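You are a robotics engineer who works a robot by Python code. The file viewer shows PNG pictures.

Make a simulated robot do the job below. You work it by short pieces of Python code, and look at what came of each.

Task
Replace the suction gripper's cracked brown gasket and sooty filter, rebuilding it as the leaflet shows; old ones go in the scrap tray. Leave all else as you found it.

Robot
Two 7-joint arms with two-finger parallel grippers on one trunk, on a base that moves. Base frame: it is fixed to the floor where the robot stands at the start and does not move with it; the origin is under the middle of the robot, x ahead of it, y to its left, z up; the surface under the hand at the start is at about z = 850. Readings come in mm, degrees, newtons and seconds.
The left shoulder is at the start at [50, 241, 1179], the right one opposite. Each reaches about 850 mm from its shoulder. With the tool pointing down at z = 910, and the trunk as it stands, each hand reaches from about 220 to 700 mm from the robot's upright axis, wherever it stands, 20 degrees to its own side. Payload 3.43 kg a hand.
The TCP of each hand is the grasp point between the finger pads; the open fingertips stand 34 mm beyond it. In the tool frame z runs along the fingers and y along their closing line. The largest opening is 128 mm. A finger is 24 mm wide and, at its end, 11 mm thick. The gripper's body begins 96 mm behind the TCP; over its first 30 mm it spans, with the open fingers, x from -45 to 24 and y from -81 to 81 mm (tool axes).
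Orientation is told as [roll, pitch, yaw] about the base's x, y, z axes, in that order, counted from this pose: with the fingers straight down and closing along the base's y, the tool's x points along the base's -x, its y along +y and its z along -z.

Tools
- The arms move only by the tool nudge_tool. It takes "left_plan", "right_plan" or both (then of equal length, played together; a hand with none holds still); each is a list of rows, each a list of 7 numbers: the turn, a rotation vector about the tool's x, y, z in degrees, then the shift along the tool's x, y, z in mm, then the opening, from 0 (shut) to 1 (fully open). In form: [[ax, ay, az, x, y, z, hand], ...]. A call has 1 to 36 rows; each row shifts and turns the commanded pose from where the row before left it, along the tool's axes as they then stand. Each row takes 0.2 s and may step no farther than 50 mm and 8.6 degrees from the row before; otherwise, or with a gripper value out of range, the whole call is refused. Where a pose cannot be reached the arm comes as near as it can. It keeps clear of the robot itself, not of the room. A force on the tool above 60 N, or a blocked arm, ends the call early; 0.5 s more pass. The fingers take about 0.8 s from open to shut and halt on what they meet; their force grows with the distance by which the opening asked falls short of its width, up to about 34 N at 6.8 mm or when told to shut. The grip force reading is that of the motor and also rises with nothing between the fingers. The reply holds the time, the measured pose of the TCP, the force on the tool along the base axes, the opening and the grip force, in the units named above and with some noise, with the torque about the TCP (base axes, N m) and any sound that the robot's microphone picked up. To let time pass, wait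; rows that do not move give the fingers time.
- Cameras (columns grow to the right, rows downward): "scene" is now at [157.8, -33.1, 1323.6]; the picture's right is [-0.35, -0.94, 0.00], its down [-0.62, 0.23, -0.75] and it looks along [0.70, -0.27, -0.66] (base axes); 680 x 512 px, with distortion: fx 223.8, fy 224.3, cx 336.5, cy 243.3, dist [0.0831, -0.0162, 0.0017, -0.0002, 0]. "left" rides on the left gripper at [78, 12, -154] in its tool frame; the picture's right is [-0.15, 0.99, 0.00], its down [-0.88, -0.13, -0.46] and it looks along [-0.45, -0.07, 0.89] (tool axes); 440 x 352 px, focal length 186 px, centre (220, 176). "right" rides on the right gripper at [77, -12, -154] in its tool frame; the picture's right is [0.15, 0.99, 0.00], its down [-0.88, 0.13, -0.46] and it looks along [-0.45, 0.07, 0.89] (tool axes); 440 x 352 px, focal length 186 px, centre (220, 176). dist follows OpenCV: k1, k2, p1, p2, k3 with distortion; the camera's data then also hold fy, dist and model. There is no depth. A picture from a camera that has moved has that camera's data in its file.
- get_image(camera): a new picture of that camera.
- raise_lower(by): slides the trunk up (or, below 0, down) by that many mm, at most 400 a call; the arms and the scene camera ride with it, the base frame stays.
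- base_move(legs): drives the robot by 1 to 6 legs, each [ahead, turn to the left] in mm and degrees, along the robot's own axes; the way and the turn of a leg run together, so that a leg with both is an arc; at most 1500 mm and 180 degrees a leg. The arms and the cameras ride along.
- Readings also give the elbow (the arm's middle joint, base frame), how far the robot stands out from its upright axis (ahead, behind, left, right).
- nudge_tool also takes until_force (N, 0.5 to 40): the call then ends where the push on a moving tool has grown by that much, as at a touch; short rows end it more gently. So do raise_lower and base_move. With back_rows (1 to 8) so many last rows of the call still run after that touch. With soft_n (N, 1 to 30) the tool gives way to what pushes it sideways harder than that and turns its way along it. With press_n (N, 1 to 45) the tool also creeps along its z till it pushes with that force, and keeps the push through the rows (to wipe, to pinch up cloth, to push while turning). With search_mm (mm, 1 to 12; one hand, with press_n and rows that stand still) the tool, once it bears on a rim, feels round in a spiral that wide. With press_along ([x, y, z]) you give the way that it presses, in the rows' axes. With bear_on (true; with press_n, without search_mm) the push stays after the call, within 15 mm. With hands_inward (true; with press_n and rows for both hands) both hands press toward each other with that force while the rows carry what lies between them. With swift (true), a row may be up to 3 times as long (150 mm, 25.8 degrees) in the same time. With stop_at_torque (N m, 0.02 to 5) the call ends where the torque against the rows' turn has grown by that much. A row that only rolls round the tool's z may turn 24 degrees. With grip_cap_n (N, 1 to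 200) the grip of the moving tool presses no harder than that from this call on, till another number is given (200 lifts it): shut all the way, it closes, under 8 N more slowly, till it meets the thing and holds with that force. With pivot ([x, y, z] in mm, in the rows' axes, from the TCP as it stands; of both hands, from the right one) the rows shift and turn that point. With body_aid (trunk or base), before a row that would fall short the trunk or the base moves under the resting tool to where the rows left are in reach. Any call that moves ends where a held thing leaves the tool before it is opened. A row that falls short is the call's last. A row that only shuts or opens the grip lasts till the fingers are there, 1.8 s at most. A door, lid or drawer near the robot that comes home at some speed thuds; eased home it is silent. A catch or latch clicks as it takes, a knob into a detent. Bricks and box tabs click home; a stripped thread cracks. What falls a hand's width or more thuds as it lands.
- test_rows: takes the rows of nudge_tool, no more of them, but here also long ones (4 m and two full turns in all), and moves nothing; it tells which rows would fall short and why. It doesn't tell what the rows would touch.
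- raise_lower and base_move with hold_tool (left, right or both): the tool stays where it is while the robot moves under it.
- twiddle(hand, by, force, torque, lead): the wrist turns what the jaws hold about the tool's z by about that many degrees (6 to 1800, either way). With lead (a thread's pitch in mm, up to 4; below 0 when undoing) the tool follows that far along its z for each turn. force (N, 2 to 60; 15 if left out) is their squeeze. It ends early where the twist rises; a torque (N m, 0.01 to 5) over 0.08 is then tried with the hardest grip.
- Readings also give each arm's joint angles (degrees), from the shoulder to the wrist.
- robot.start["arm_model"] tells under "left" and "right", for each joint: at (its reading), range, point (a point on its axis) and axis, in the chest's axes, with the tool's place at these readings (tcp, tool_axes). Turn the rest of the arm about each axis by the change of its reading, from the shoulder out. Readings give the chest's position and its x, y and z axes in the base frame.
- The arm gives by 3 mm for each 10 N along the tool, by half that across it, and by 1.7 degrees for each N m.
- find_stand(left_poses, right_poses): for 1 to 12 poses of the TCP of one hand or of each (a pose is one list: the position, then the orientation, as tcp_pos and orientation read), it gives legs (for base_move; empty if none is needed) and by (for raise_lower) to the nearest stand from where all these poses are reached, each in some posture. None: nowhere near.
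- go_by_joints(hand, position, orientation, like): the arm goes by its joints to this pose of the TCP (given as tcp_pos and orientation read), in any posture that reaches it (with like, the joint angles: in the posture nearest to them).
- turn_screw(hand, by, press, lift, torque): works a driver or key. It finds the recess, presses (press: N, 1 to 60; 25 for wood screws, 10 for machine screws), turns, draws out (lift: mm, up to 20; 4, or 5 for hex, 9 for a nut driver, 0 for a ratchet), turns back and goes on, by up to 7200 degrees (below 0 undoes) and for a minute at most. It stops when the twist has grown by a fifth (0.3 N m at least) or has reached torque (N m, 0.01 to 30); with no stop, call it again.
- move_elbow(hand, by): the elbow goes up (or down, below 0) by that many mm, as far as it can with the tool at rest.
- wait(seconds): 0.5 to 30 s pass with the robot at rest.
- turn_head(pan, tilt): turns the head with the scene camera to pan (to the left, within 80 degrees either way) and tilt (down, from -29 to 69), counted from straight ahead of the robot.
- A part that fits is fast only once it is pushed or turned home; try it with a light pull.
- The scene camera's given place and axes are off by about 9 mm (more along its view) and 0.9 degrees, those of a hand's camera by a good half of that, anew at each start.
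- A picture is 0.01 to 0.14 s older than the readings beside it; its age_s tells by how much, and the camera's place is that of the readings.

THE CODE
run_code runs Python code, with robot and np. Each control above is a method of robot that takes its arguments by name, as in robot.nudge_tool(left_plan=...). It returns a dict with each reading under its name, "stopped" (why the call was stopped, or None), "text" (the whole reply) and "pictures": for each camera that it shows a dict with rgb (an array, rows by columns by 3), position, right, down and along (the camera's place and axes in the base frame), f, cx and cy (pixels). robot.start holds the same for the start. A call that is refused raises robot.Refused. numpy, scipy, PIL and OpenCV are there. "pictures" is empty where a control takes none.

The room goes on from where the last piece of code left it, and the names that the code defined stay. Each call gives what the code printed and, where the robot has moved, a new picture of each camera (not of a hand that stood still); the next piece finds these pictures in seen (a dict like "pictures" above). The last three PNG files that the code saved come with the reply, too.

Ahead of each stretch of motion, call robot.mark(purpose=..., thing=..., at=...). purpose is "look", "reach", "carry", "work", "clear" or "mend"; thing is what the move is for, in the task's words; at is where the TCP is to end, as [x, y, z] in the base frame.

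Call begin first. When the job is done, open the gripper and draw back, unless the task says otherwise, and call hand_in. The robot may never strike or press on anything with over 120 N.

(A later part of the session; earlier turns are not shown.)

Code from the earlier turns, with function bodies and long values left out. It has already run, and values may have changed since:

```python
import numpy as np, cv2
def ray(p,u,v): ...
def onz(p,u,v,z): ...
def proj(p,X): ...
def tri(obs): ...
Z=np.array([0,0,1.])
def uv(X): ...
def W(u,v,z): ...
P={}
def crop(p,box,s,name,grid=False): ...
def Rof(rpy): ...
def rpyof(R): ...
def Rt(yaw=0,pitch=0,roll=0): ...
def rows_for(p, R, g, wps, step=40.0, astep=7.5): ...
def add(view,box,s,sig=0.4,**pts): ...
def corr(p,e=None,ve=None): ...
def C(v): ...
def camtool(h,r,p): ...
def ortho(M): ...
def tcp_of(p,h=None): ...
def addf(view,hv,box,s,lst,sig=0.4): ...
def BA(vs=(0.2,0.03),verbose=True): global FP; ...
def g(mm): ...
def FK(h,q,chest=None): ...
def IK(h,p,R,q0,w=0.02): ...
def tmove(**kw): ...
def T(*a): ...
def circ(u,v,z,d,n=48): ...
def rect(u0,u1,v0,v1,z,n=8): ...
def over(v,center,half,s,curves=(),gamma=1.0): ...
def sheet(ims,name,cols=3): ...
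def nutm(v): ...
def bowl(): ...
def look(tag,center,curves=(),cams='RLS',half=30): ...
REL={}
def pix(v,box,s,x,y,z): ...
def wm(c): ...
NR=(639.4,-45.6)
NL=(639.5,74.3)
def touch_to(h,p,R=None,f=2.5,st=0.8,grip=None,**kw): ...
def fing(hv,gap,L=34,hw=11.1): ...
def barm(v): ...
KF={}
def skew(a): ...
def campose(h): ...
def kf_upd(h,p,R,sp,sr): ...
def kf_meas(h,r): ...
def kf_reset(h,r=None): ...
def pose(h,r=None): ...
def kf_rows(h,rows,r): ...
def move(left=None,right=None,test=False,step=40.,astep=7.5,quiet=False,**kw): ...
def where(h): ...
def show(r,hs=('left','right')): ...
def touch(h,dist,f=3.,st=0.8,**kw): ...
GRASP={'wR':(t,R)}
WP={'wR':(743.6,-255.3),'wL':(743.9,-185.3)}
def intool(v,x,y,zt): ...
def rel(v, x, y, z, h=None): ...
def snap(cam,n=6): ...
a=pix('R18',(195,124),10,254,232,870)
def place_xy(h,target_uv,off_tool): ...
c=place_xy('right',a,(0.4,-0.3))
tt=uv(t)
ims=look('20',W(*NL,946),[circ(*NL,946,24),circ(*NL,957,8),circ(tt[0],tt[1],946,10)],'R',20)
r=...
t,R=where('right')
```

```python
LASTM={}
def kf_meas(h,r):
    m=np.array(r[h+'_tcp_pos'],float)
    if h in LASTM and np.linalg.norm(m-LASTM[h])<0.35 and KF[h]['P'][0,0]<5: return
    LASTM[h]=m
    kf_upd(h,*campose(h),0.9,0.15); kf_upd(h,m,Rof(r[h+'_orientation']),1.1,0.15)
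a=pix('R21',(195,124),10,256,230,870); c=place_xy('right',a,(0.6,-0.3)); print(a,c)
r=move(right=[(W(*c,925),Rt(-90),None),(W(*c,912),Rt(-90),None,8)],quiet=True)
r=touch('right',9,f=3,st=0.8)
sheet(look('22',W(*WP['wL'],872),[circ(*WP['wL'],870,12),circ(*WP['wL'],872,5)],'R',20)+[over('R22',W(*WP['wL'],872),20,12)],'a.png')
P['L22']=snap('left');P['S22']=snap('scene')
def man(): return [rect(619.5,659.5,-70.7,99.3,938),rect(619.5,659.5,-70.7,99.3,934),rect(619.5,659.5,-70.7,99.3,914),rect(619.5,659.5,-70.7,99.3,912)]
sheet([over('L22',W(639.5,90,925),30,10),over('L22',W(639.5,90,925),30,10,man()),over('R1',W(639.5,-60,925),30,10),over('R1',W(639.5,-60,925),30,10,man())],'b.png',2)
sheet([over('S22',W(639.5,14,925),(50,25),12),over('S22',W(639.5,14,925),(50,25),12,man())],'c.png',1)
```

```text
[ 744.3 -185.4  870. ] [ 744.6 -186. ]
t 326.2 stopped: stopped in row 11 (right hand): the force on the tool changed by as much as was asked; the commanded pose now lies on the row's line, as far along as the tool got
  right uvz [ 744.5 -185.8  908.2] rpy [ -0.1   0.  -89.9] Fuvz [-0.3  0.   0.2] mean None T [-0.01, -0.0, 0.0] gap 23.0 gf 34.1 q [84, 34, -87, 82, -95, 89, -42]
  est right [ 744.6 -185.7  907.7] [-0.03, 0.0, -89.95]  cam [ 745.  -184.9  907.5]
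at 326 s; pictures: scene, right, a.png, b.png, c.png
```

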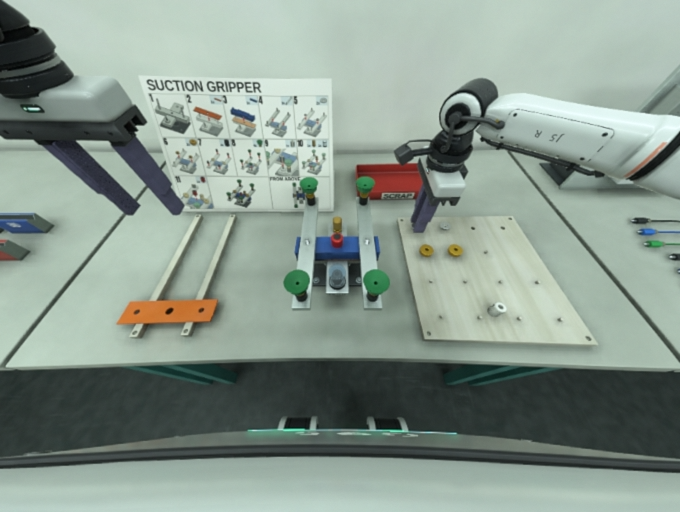

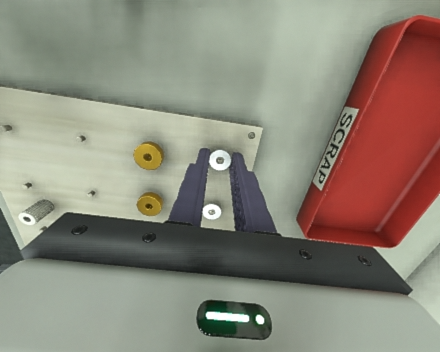

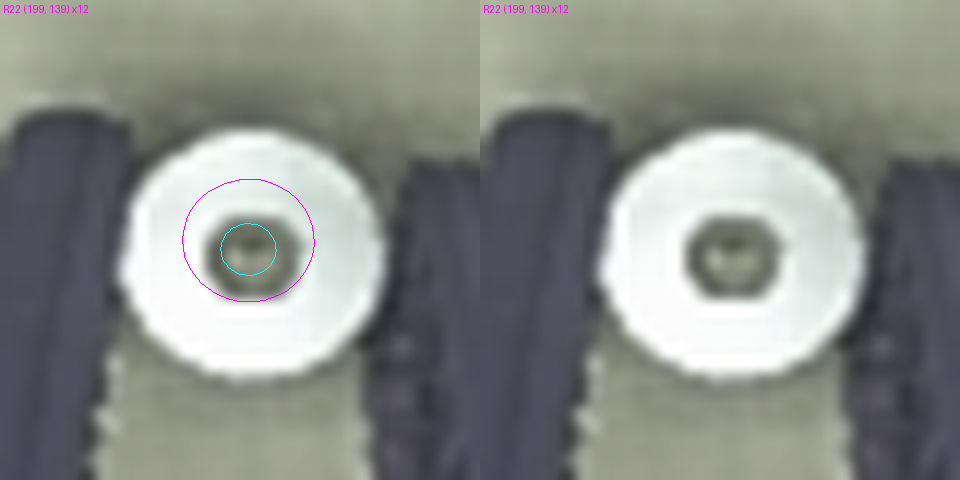

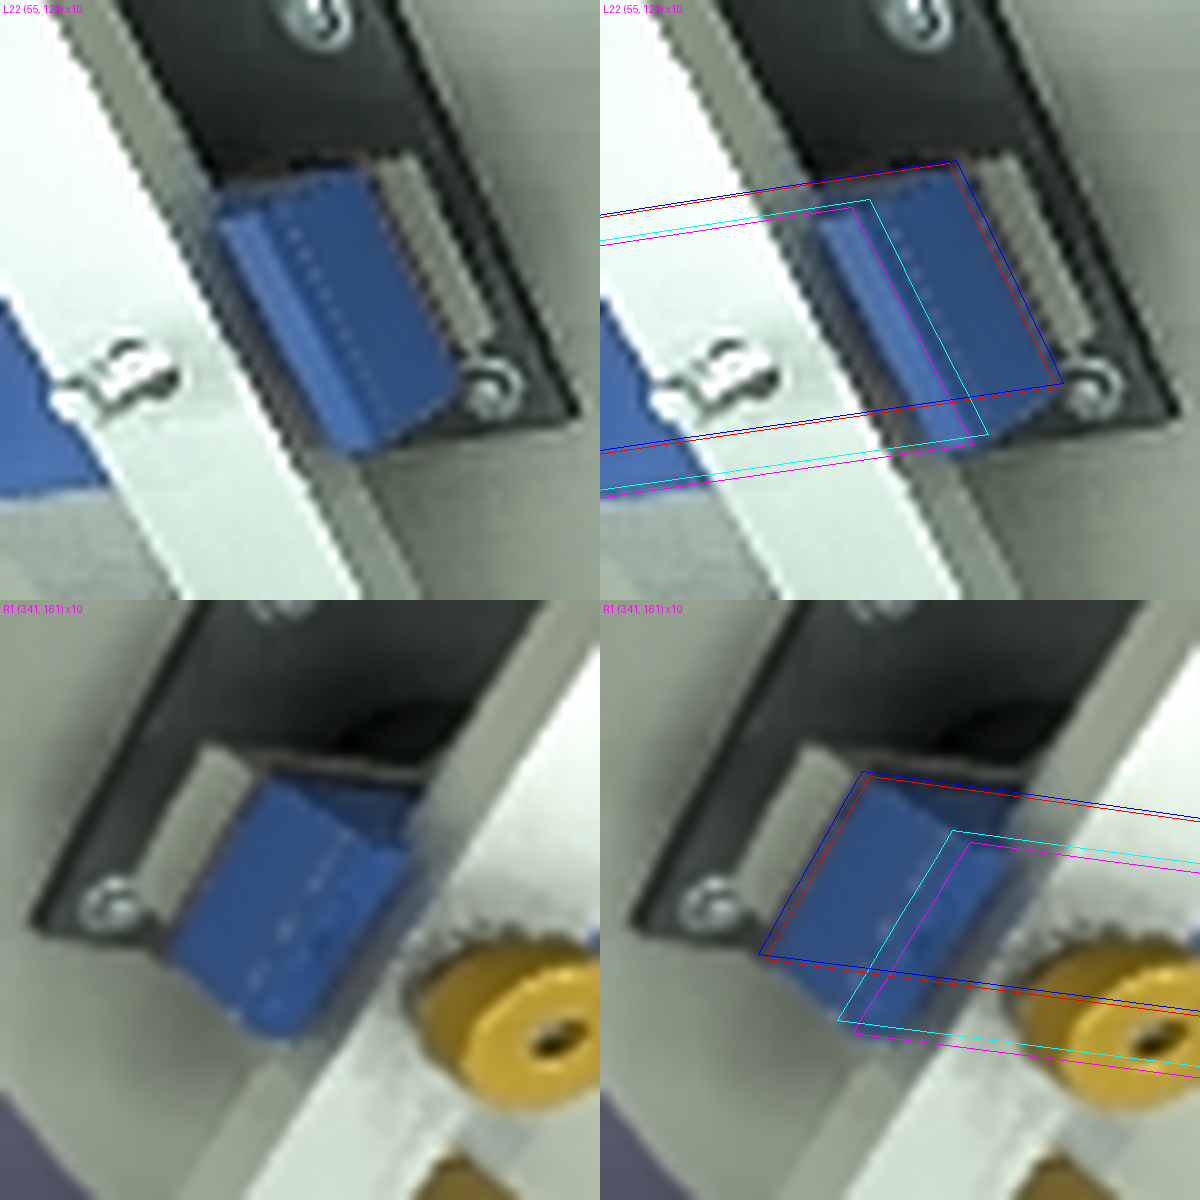

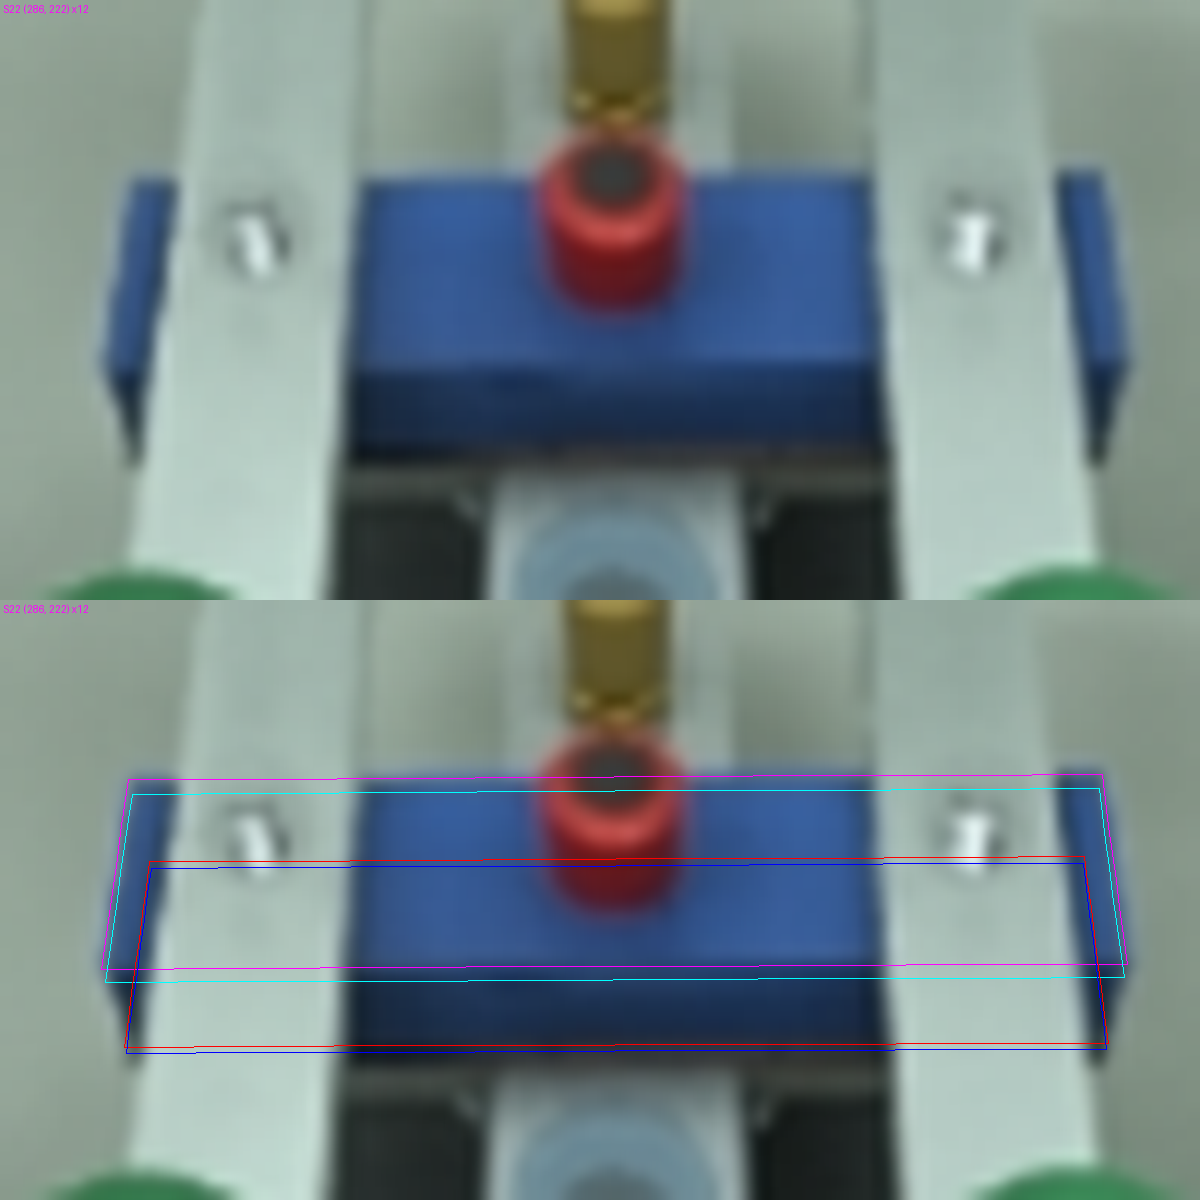

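```python
REL['wL']=pose('right'); t,R=REL['wL']
robot.mark(purpose="clear",thing="left washer",at=W(680,-290,1000).tolist())
r=move(right=[(None,None,g(33))],quiet=True)
robot.mark(purpose="reach",thing="left bar",at=W(*NL,975).tolist())
r=tmove(right=[(t+25*Z,R,None,15),(W(680,-290,1010),Rt(-90),g(52),25)],
        left=[(W(640,130,1045),Rt(0),g(48)),(W(639.5,84,1025),Rt(0),g(42)),(W(*NL,1005),Rt(0),g(40)),(W(*NL,987),Rt(0),g(40),10)])
t,R=where('left'); tt=uv(t)
ims=look('23',W(*NL,944),[rect(504.5,774.5,NL[1]-15,NL[1]+15,944),circ(*NL,957,8),circ(*NL,944,9),rect(619.5,659.5,-70.7,99.3,938)],'L',40)
sheet([over('L23',W(*NL,944),40,6)]+ims,'a.png')
```

```text
10 rows; every row is in reach
t 329.8 stopped: None
  left uvz [639.4  74.2 984.5] rpy [ 0.1 -0.2 -0.1] Fuvz [-1.   0.4  0.1] mean None T [-0.0, -0.03, 0.02] gap 40.0 gf 0.1 q [119, 20, -118, 102, -65, 70, -109]
  right uvz [ 679.  -291.6 1009.3] rpy [ -0.1  -0.2 -89.8] Fuvz [ 0.5 -0.4 -0.8] mean None T [-0.02, -0.02, 0.04] gap 51.9 gf 0.2 q [93, 56, -82, 100, -87, 100, -46]
  est left [639.   74.2 986.2] [0.05, -0.1, -0.07]  cam [638.   74.  986.4]
at 330 s; pictures: scene, right, left, a.png
```

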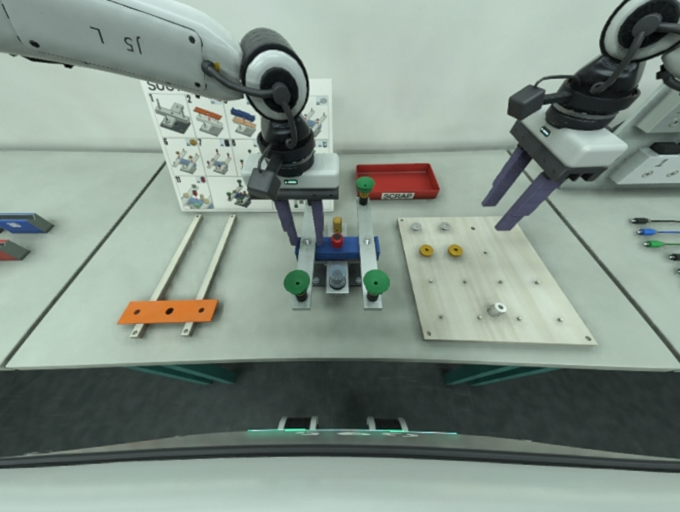

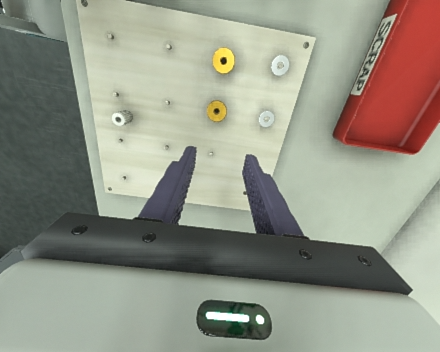

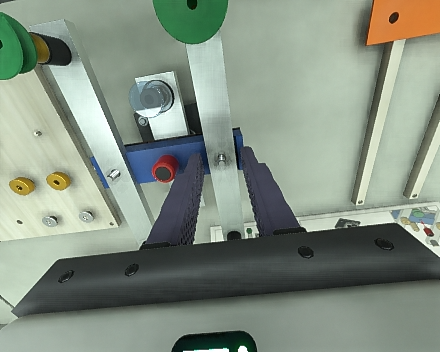

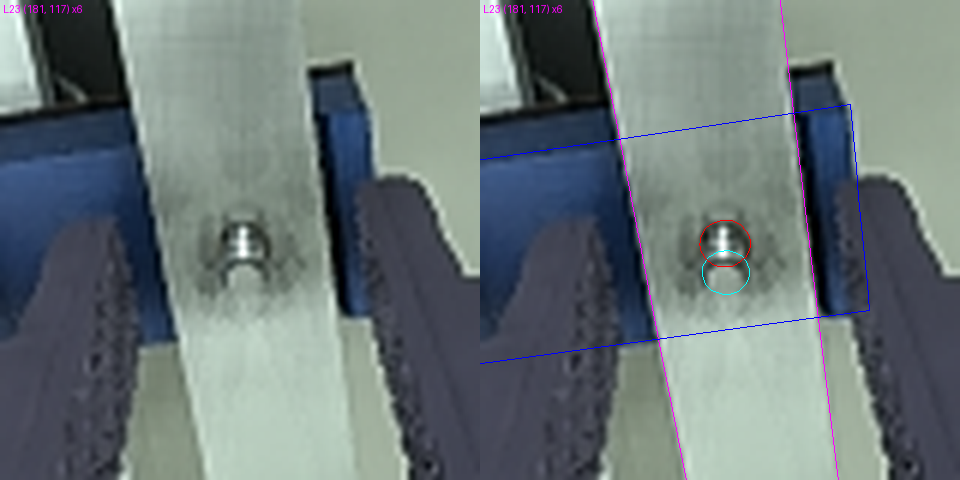

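```python
r=move(left=[(W(NL[0],NL[1]-0.2,979.5),Rt(0),None,4)],quiet=True)
r=touch('left',9,f=3,st=0.8)
t,R=pose('left')
r=move(left=[(None,None,0.)]); t,R=where('left'); GRASP['barL']=(t,R)
robot.mark(purpose="carry",thing="left bar",at=W(639.5,215,895).tolist())
r=move(left=[(t+8*Z,None,None,1.5)],until_force=12); where('left')
sheet(look('24',W(*NL,950),[rect(504.5,774.5,NL[1]-15,NL[1]+15,952)],'LS',60),'a.png')
```

```text
t 332.9 stopped: stopped in row 9 (left hand): the force on the tool changed by as much as was asked; the commanded pose now lies on the row's line, as far along as the tool got
  left uvz [641.7  73.9 976.1] rpy [ 0.1 -0.2  0. ] Fuvz [-0.7  0.4  0. ] mean None T [-0.01, -0.02, 0.04] gap 39.5 gf 0.0 q [118, 20, -118, 102, -66, 69, -109]
  est left [640.3  73.9 976.8] [0.02, -0.1, -0.01]  cam [640.   73.5 977.2]
t 333.4 stopped: None
  left uvz [641.7  74.4 976.4] rpy [ 0.2 -0.2  0. ] Fuvz [0.5 2.6 0.8] mean [0.2 0.7 0.7] T [0.04, 0.0, -0.02] gap 29.6 gf 34.0 q [118, 20, -118, 102, -66, 69, -109]
  est left [640.4  74.  976.9] [0.05, -0.12, -0.02]  cam [640.1  74.2 977.5]
t 335.1 stopped: None
  left uvz [640.4  73.1 983.1] rpy [ 0.1 -0.2  0. ] Fuvz [-0.2  0.  -2.4] mean None T [0.02, 0.02, 0.01] gap 29.6 gf 33.7 q [119, 20, -117, 102, -66, 70, -109]
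  est left [640.4  73.7 984.6] [0.04, -0.13, -0.02]  cam [640.3  72.2 984.6]
at 335 s; pictures: scene, left, a.png
```

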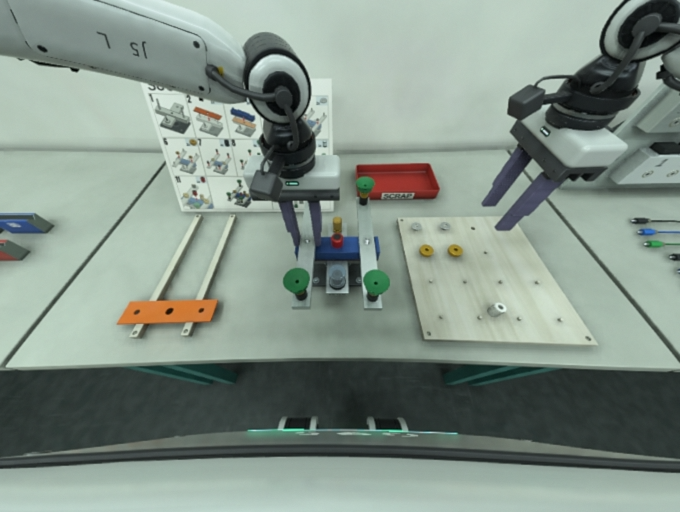

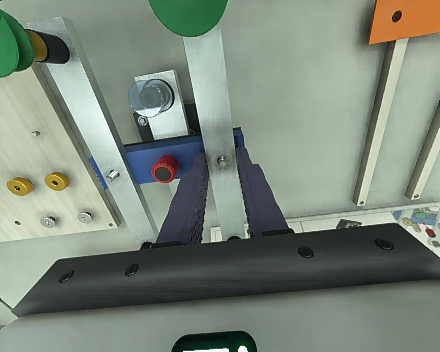

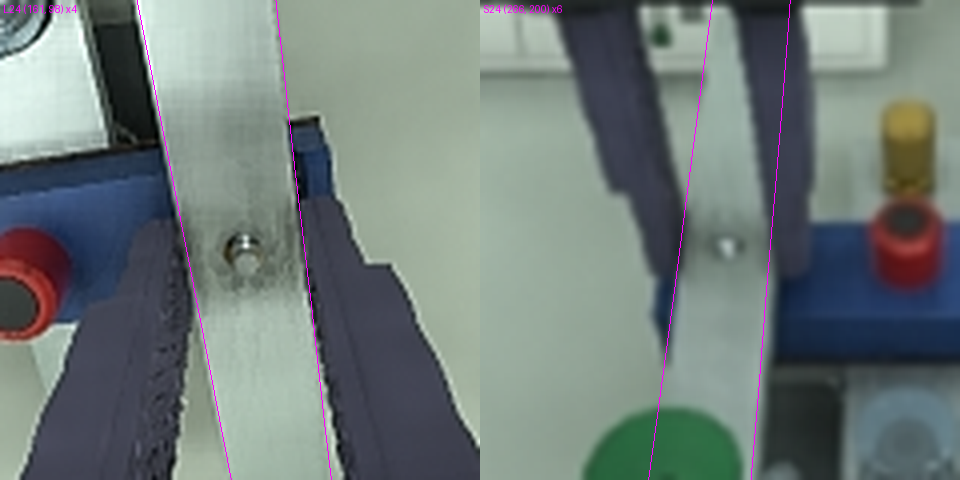

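```python
t,R=pose('left'); tt=uv(t)
r=tmove(left=[(t+22*Z,None,None,4),(W(tt[0],tt[1]+12,1018),None,None,10),(W(tt[0],150,1012),None,None,22),(W(tt[0],205,970),None,None,22),(W(tt[0],215,930),None,None,22),(W(tt[0],215,904),None,None,13)]); where('left')
P['L25']=snap('left');P['S25']=snap('scene')
sheet([over('S25',W(600,215,870),(60,80),6,[rect(505,775,200,230,871)]),over('L25',W(640,74,935),40,10)],'a.png')
```

```text
19 rows; every row is in reach
t 339.4 stopped: None
  left uvz [640.8 215.  902.3] rpy [0.  0.3 0. ] Fuvz [-1.1 -0.  -2.9] mean None T [0.04, -0.05, -0.01] gap 29.6 gf 34.1 q [112, 43, -125, 110, -81, 66, -120]
  est left [640.1 214.9 903.7] [0.02, -0.05, -0.01]  cam [638.8 214.2 903.3]
at 339 s; pictures: scene, left, a.png
```

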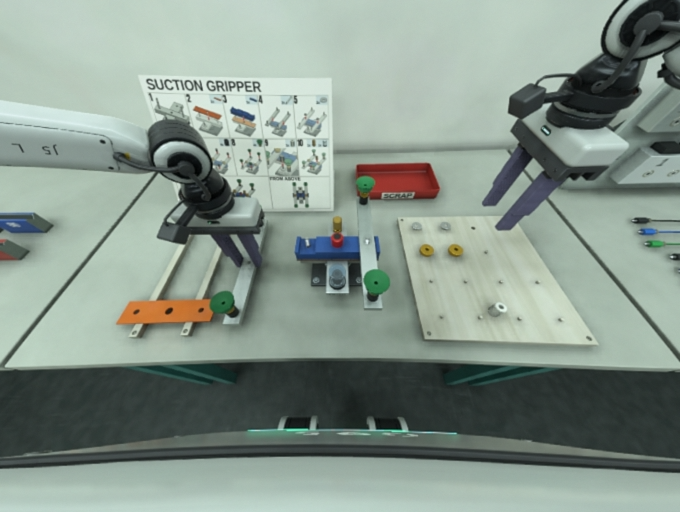

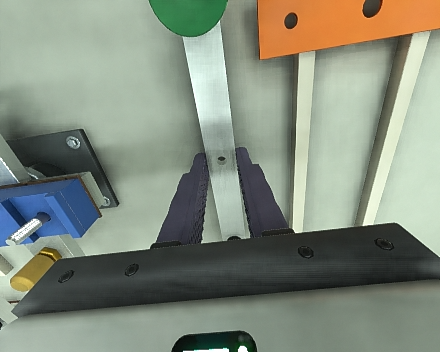

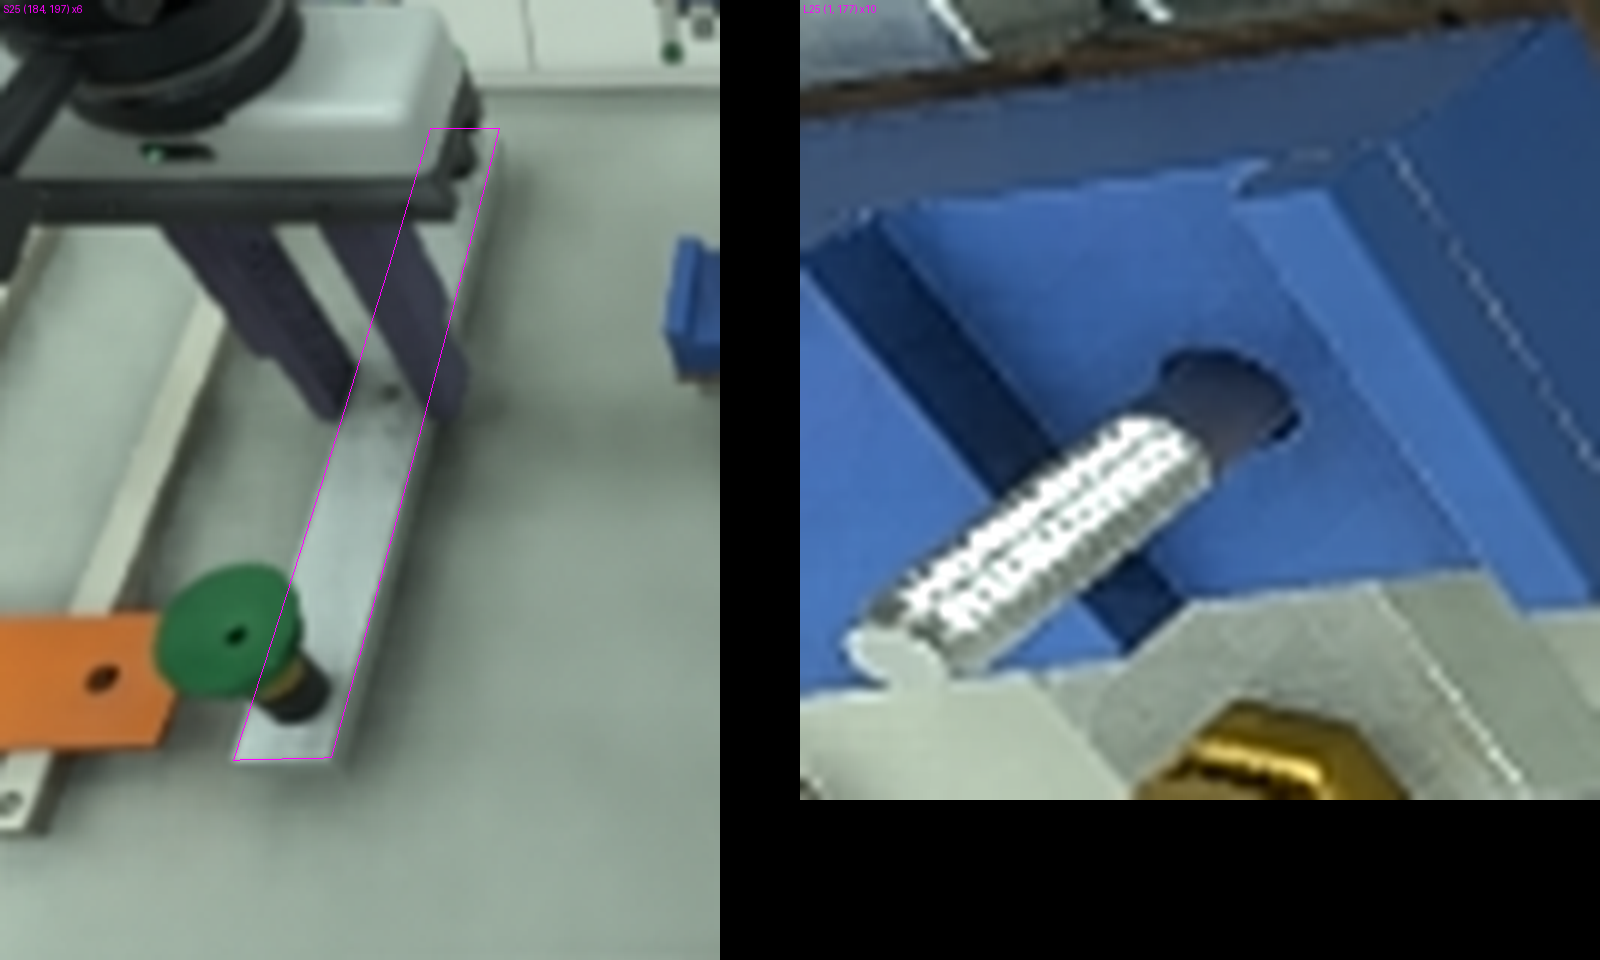

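```python
r=touch('left',13,f=4,st=0.9)
REL['barL']=pose('left'); t,R=REL['barL']; tt=uv(t)
P['L26']=snap('left')
robot.mark(purpose="clear",thing="left bar",at=(t+40*Z).tolist())
r=move(left=[(None,None,g(42))],quiet=True)
P['L27']=snap('left')
sheet([over('L26',W(610,215,862),(40,90),5),over('L27',W(610,215,862),(40,90),5)],'a.png')
crop(P['L26'],(0,120,140,300),7,'b.png',True)
```

```text
t 343.2 stopped: stopped in row 15 (left hand): the force on the tool changed by as much as was asked; the commanded pose now lies on the row's line, as far along as the tool got
  left uvz [641.5 215.4 891. ] rpy [0. 0. 0.] Fuvz [-1.1 -0.6 -1.9] mean None T [0.02, -0.16, 0.04] gap 29.6 gf 34.2 q [110, 43, -126, 110, -83, 65, -119]
  est left [640.7 214.9 891.2] [0.01, -0.05, -0.03]  cam [641.5 214.7 891.3]
at 344 s; pictures: scene, left, a.png, b.png
```

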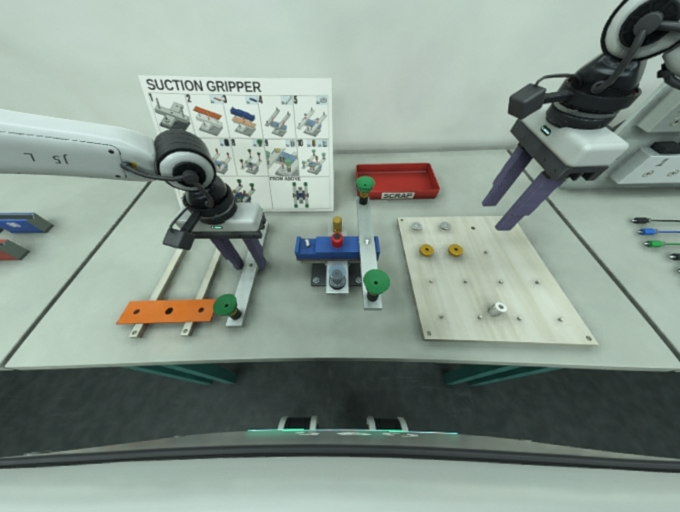

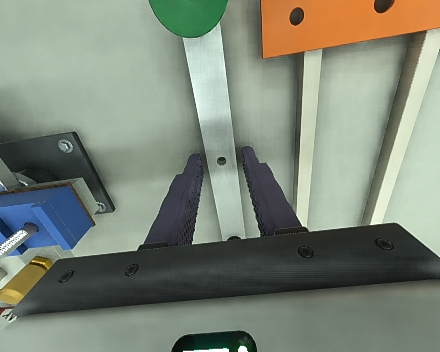

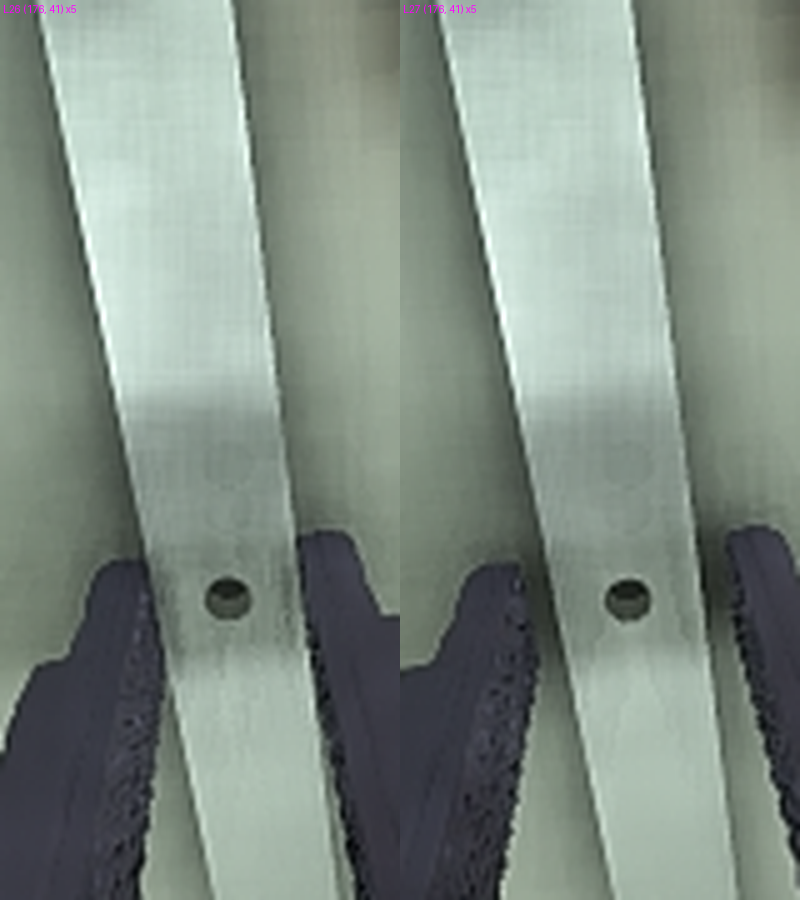

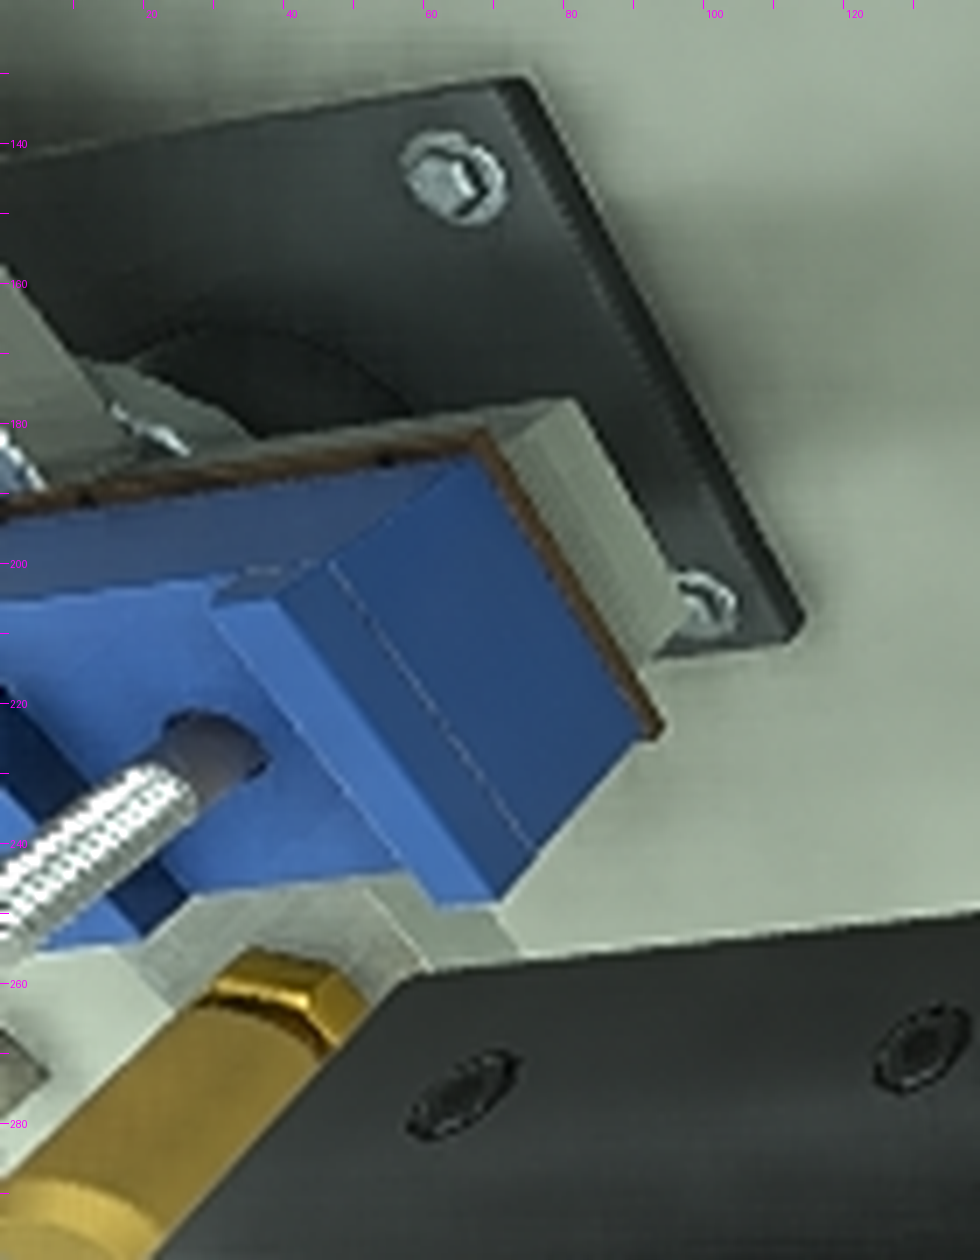

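```python
robot.mark(purpose="reach",thing="right bar",at=W(*NR,977).tolist())
r=tmove(left=[(t+25*Z,None,None,15),(W(640,190,990),Rt(0),None),(W(639.5,120,1022),Rt(0),None),(W(639.5,-32,1022),Rt(0),g(40)),(W(*NR,1004),Rt(0),g(40)),(W(*NR,984),Rt(0),g(40),10)])
t,R=where('left'); tt=uv(t)
ims=look('28',W(*NR,944),[rect(504.5,774.5,NR[1]-15,NR[1]+15,944),circ(*NR,957,8),circ(*NR,944,9),rect(619.5,659.5,-70.7,99.3,939)],'L',40)
sheet([over('L28',W(*NR,944),40,6)]+ims,'a.png')
```

```text
13 rows; every row is in reach
t 347.0 stopped: None
  left uvz [639.1 -47.  983.3] rpy [0.  0.1 0.1] Fuvz [ 0.2  0.2 -0.2] mean None T [0.01, -0.02, 0.0] gap 39.6 gf 0.0 q [113, 1, -111, 85, -64, 74, -104]
  est left [639.6 -46.  984. ] [0.01, 0.01, 0.01]  cam [640.6 -47.3 984.3]
at 347 s; pictures: scene, left, a.png
```

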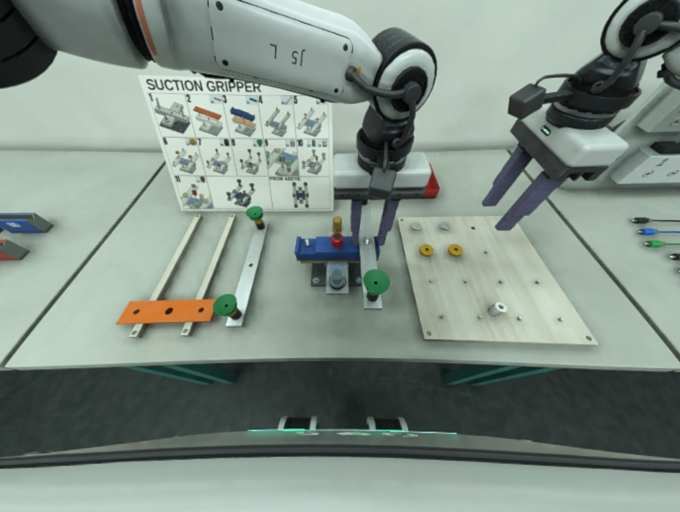

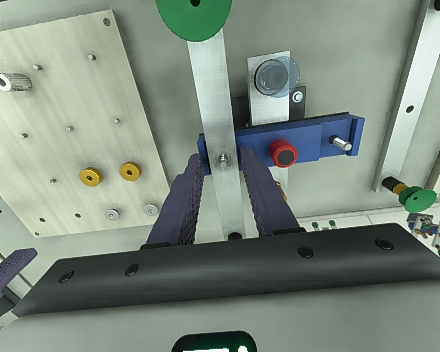

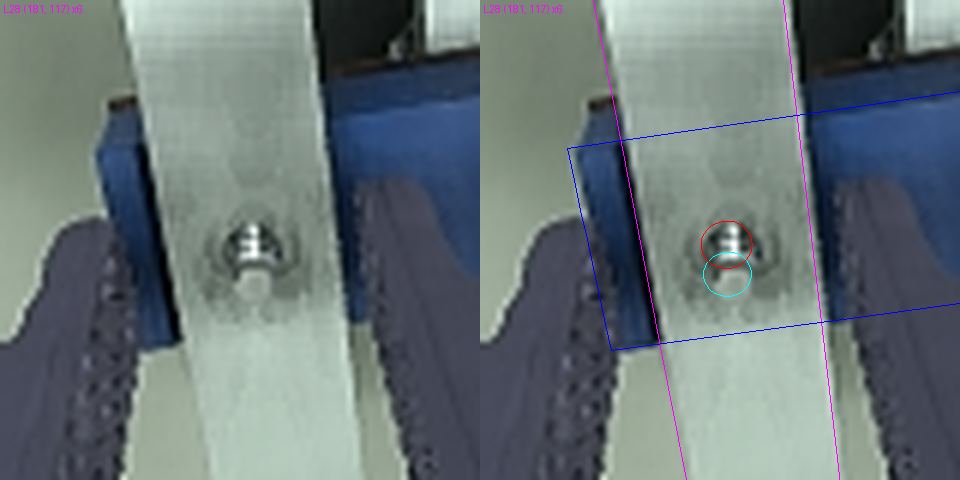

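```python
r=move(left=[(W(NR[0]+0.3,NR[1]+0.9,980),Rt(0),None,3)],quiet=True)
r=touch('left',8,f=3,st=0.8)
r=move(left=[(None,None,0.)]); t,R=where('left'); GRASP['barR']=(t,R); tt=uv(t)
assert 27<r['left_finger_gap']<32
P['L29']=snap('left')
robot.mark(purpose="carry",thing="right bar",at=W(tt[0],157,891).tolist())
r=move(left=[(t+8*Z,None,None,1.5),(t+26*Z,None,None,4)],until_force=12); where('left')
assert not r['stopped'] and 27<r['left_finger_gap']<32
r=tmove(left=[(W(tt[0],tt[1]+10,1024),None,None,11),(W(tt[0],120,1020),None,None,22),(W(tt[0],152,995),None,None,20),(W(tt[0],157,940),None,None,20),(W(tt[0],157,898),None,None,14)]); where('left')
```

```text
t 350.3 stopped: stopped in row 10 (left hand): the force on the tool changed by as much as was asked; the commanded pose now lies on the row's line, as far along as the tool got
  left uvz [640.2 -44.5 974.9] rpy [0.  0.  0.1] Fuvz [ 0.2  0.6 -0.5] mean None T [0.01, -0.04, 0.0] gap 39.6 gf 0.1 q [112, 1, -111, 85, -65, 73, -104]
  est left [639.9 -45.1 975.8] [-0.0, 0.01, 0.02]  cam [639.8 -46.5 976.3]
t 351.1 stopped: None
  left uvz [640.1 -45.  975.2] rpy [0.  0.  0.1] Fuvz [-0.1 -0.8  0.9] mean [ 0.  -0.7  0.5] T [0.03, -0.04, 0.0] gap 29.7 gf 33.9 q [112, 1, -111, 85, -65, 73, -104]
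  est left [639.9 -45.4 975.9] [-0.01, 0.01, 0.03]  cam [639.9 -46.9 976.7]
t 353.7 stopped: None
  left uvz [640.4 -44.4 999.4] rpy [-0.4  0.   0.1] Fuvz [ 0.3 -2.  -3.7] mean None T [-0.08, 0.02, -0.01] gap 29.7 gf 34.0 q [114, 2, -109, 85, -63, 75, -104]
  est left [ 639.9  -45.2 1001.5] [-0.07, 0.01, 0.03]  cam [ 639.5  -45.1 1001.4]
20 rows; every row is in reach
t 358.1 stopped: None
  left uvz [639.5 156.3 895.8] rpy [0. 0. 0.] Fuvz [ 0.4 -0.5 -3.3] mean None T [-0.02, -0.01, -0.01] gap 29.7 gf 34.0 q [108, 34, -122, 109, -81, 65, -111]
  est left [639.5 157.  897.5] [-0.07, 0.02, 0.04]  cam [637.4 157.5 896.6]
at 358 s; pictures: scene, left
```

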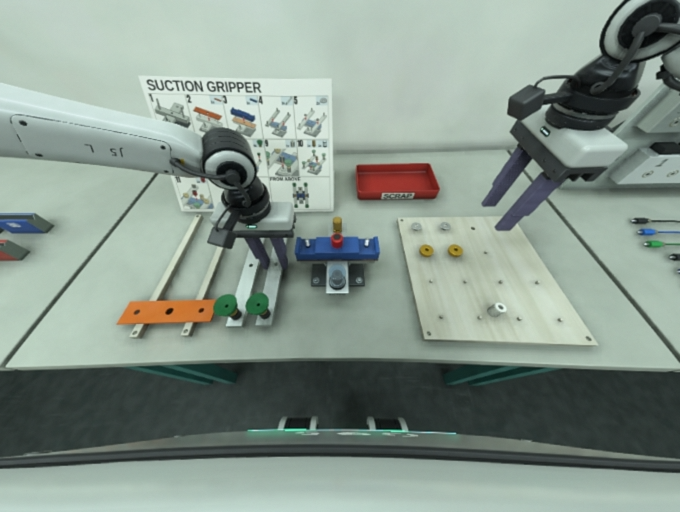

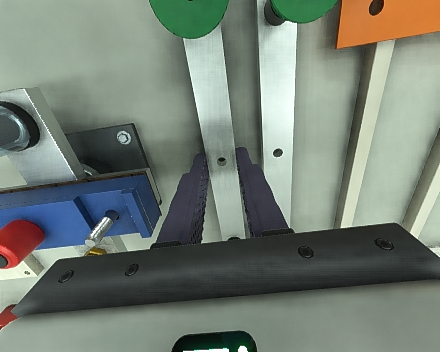

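```python
r=touch('left',10,f=4,st=0.9)
assert r['stopped']
REL['barR']=pose('left'); t,R=REL['barR']; tt=uv(t)
P['L30']=snap('left')
robot.mark(purpose="clear",thing="right bar",at=(t+40*Z).tolist())
r=move(left=[(None,None,g(42))],quiet=True)
MC=(639.5,14.3)
robot.mark(purpose="reach",thing="blue block",at=W(*MC,955).tolist())
r=tmove(left=[(t+30*Z,None,None,15),(W(640,152,985),Rt(10),g(46)),(W(639.5,110,1022),Rt(40),g(52)),(W(MC[0],24,1022),Rt(85),g(54)),(W(*MC,1003),Rt(90),g(54)),(W(*MC,985),Rt(90),g(54),15)])
t,R=where('left'); tt=uv(t)
ims=look('31',W(*MC,939),[rect(619.5,659.5,-70.7,99.3,939),circ(*NR,957,8),circ(*NL,957,8),circ(*MC,963,14)],'L',80)
sheet([over('L31',W(639.5,0,939),(60,100),5),over('L31',W(639.5,0,939),(60,100),5,[rect(619.5,659.5,-70.7,99.3,939),circ(*NR,957,8),circ(*NL,957,8),circ(*MC,963,14)])],'a.png')
crop(P['L30'],(0,70,180,280),6,'b.png',True)
```

```text
t 360.9 stopped: stopped in row 12 (left hand): the force on the tool changed by as much as was asked; the commanded pose now lies on the row's line, as far along as the tool got
  left uvz [640.2 158.3 890.6] rpy [0. 0. 0.] Fuvz [ 0.4 -0.3 -1.5] mean None T [0.03, 0.23, -0.06] gap 29.7 gf 33.8 q [108, 34, -122, 108, -82, 65, -112]
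  est left [639.7 157.4 891.1] [-0.06, 0.02, 0.03]  cam [640.  157.8 891.5]
18 rows; every row is in reach
t 365.8 stopped: None
  left uvz [639.4  14.3 984.9] rpy [ 0.2 -0.1 90.1] Fuvz [-0.9  0.1 -0.2] mean None T [-0.03, -0.03, 0.01] gap 53.4 gf 0.1 q [122, 8, -121, 94, -57, 66, -19]
  est left [639.1  14.4 984.9] [0.05, -0.02, 90.01]  cam [637.   14.7 984.7]
at 366 s; pictures: scene, left, a.png, b.png
```

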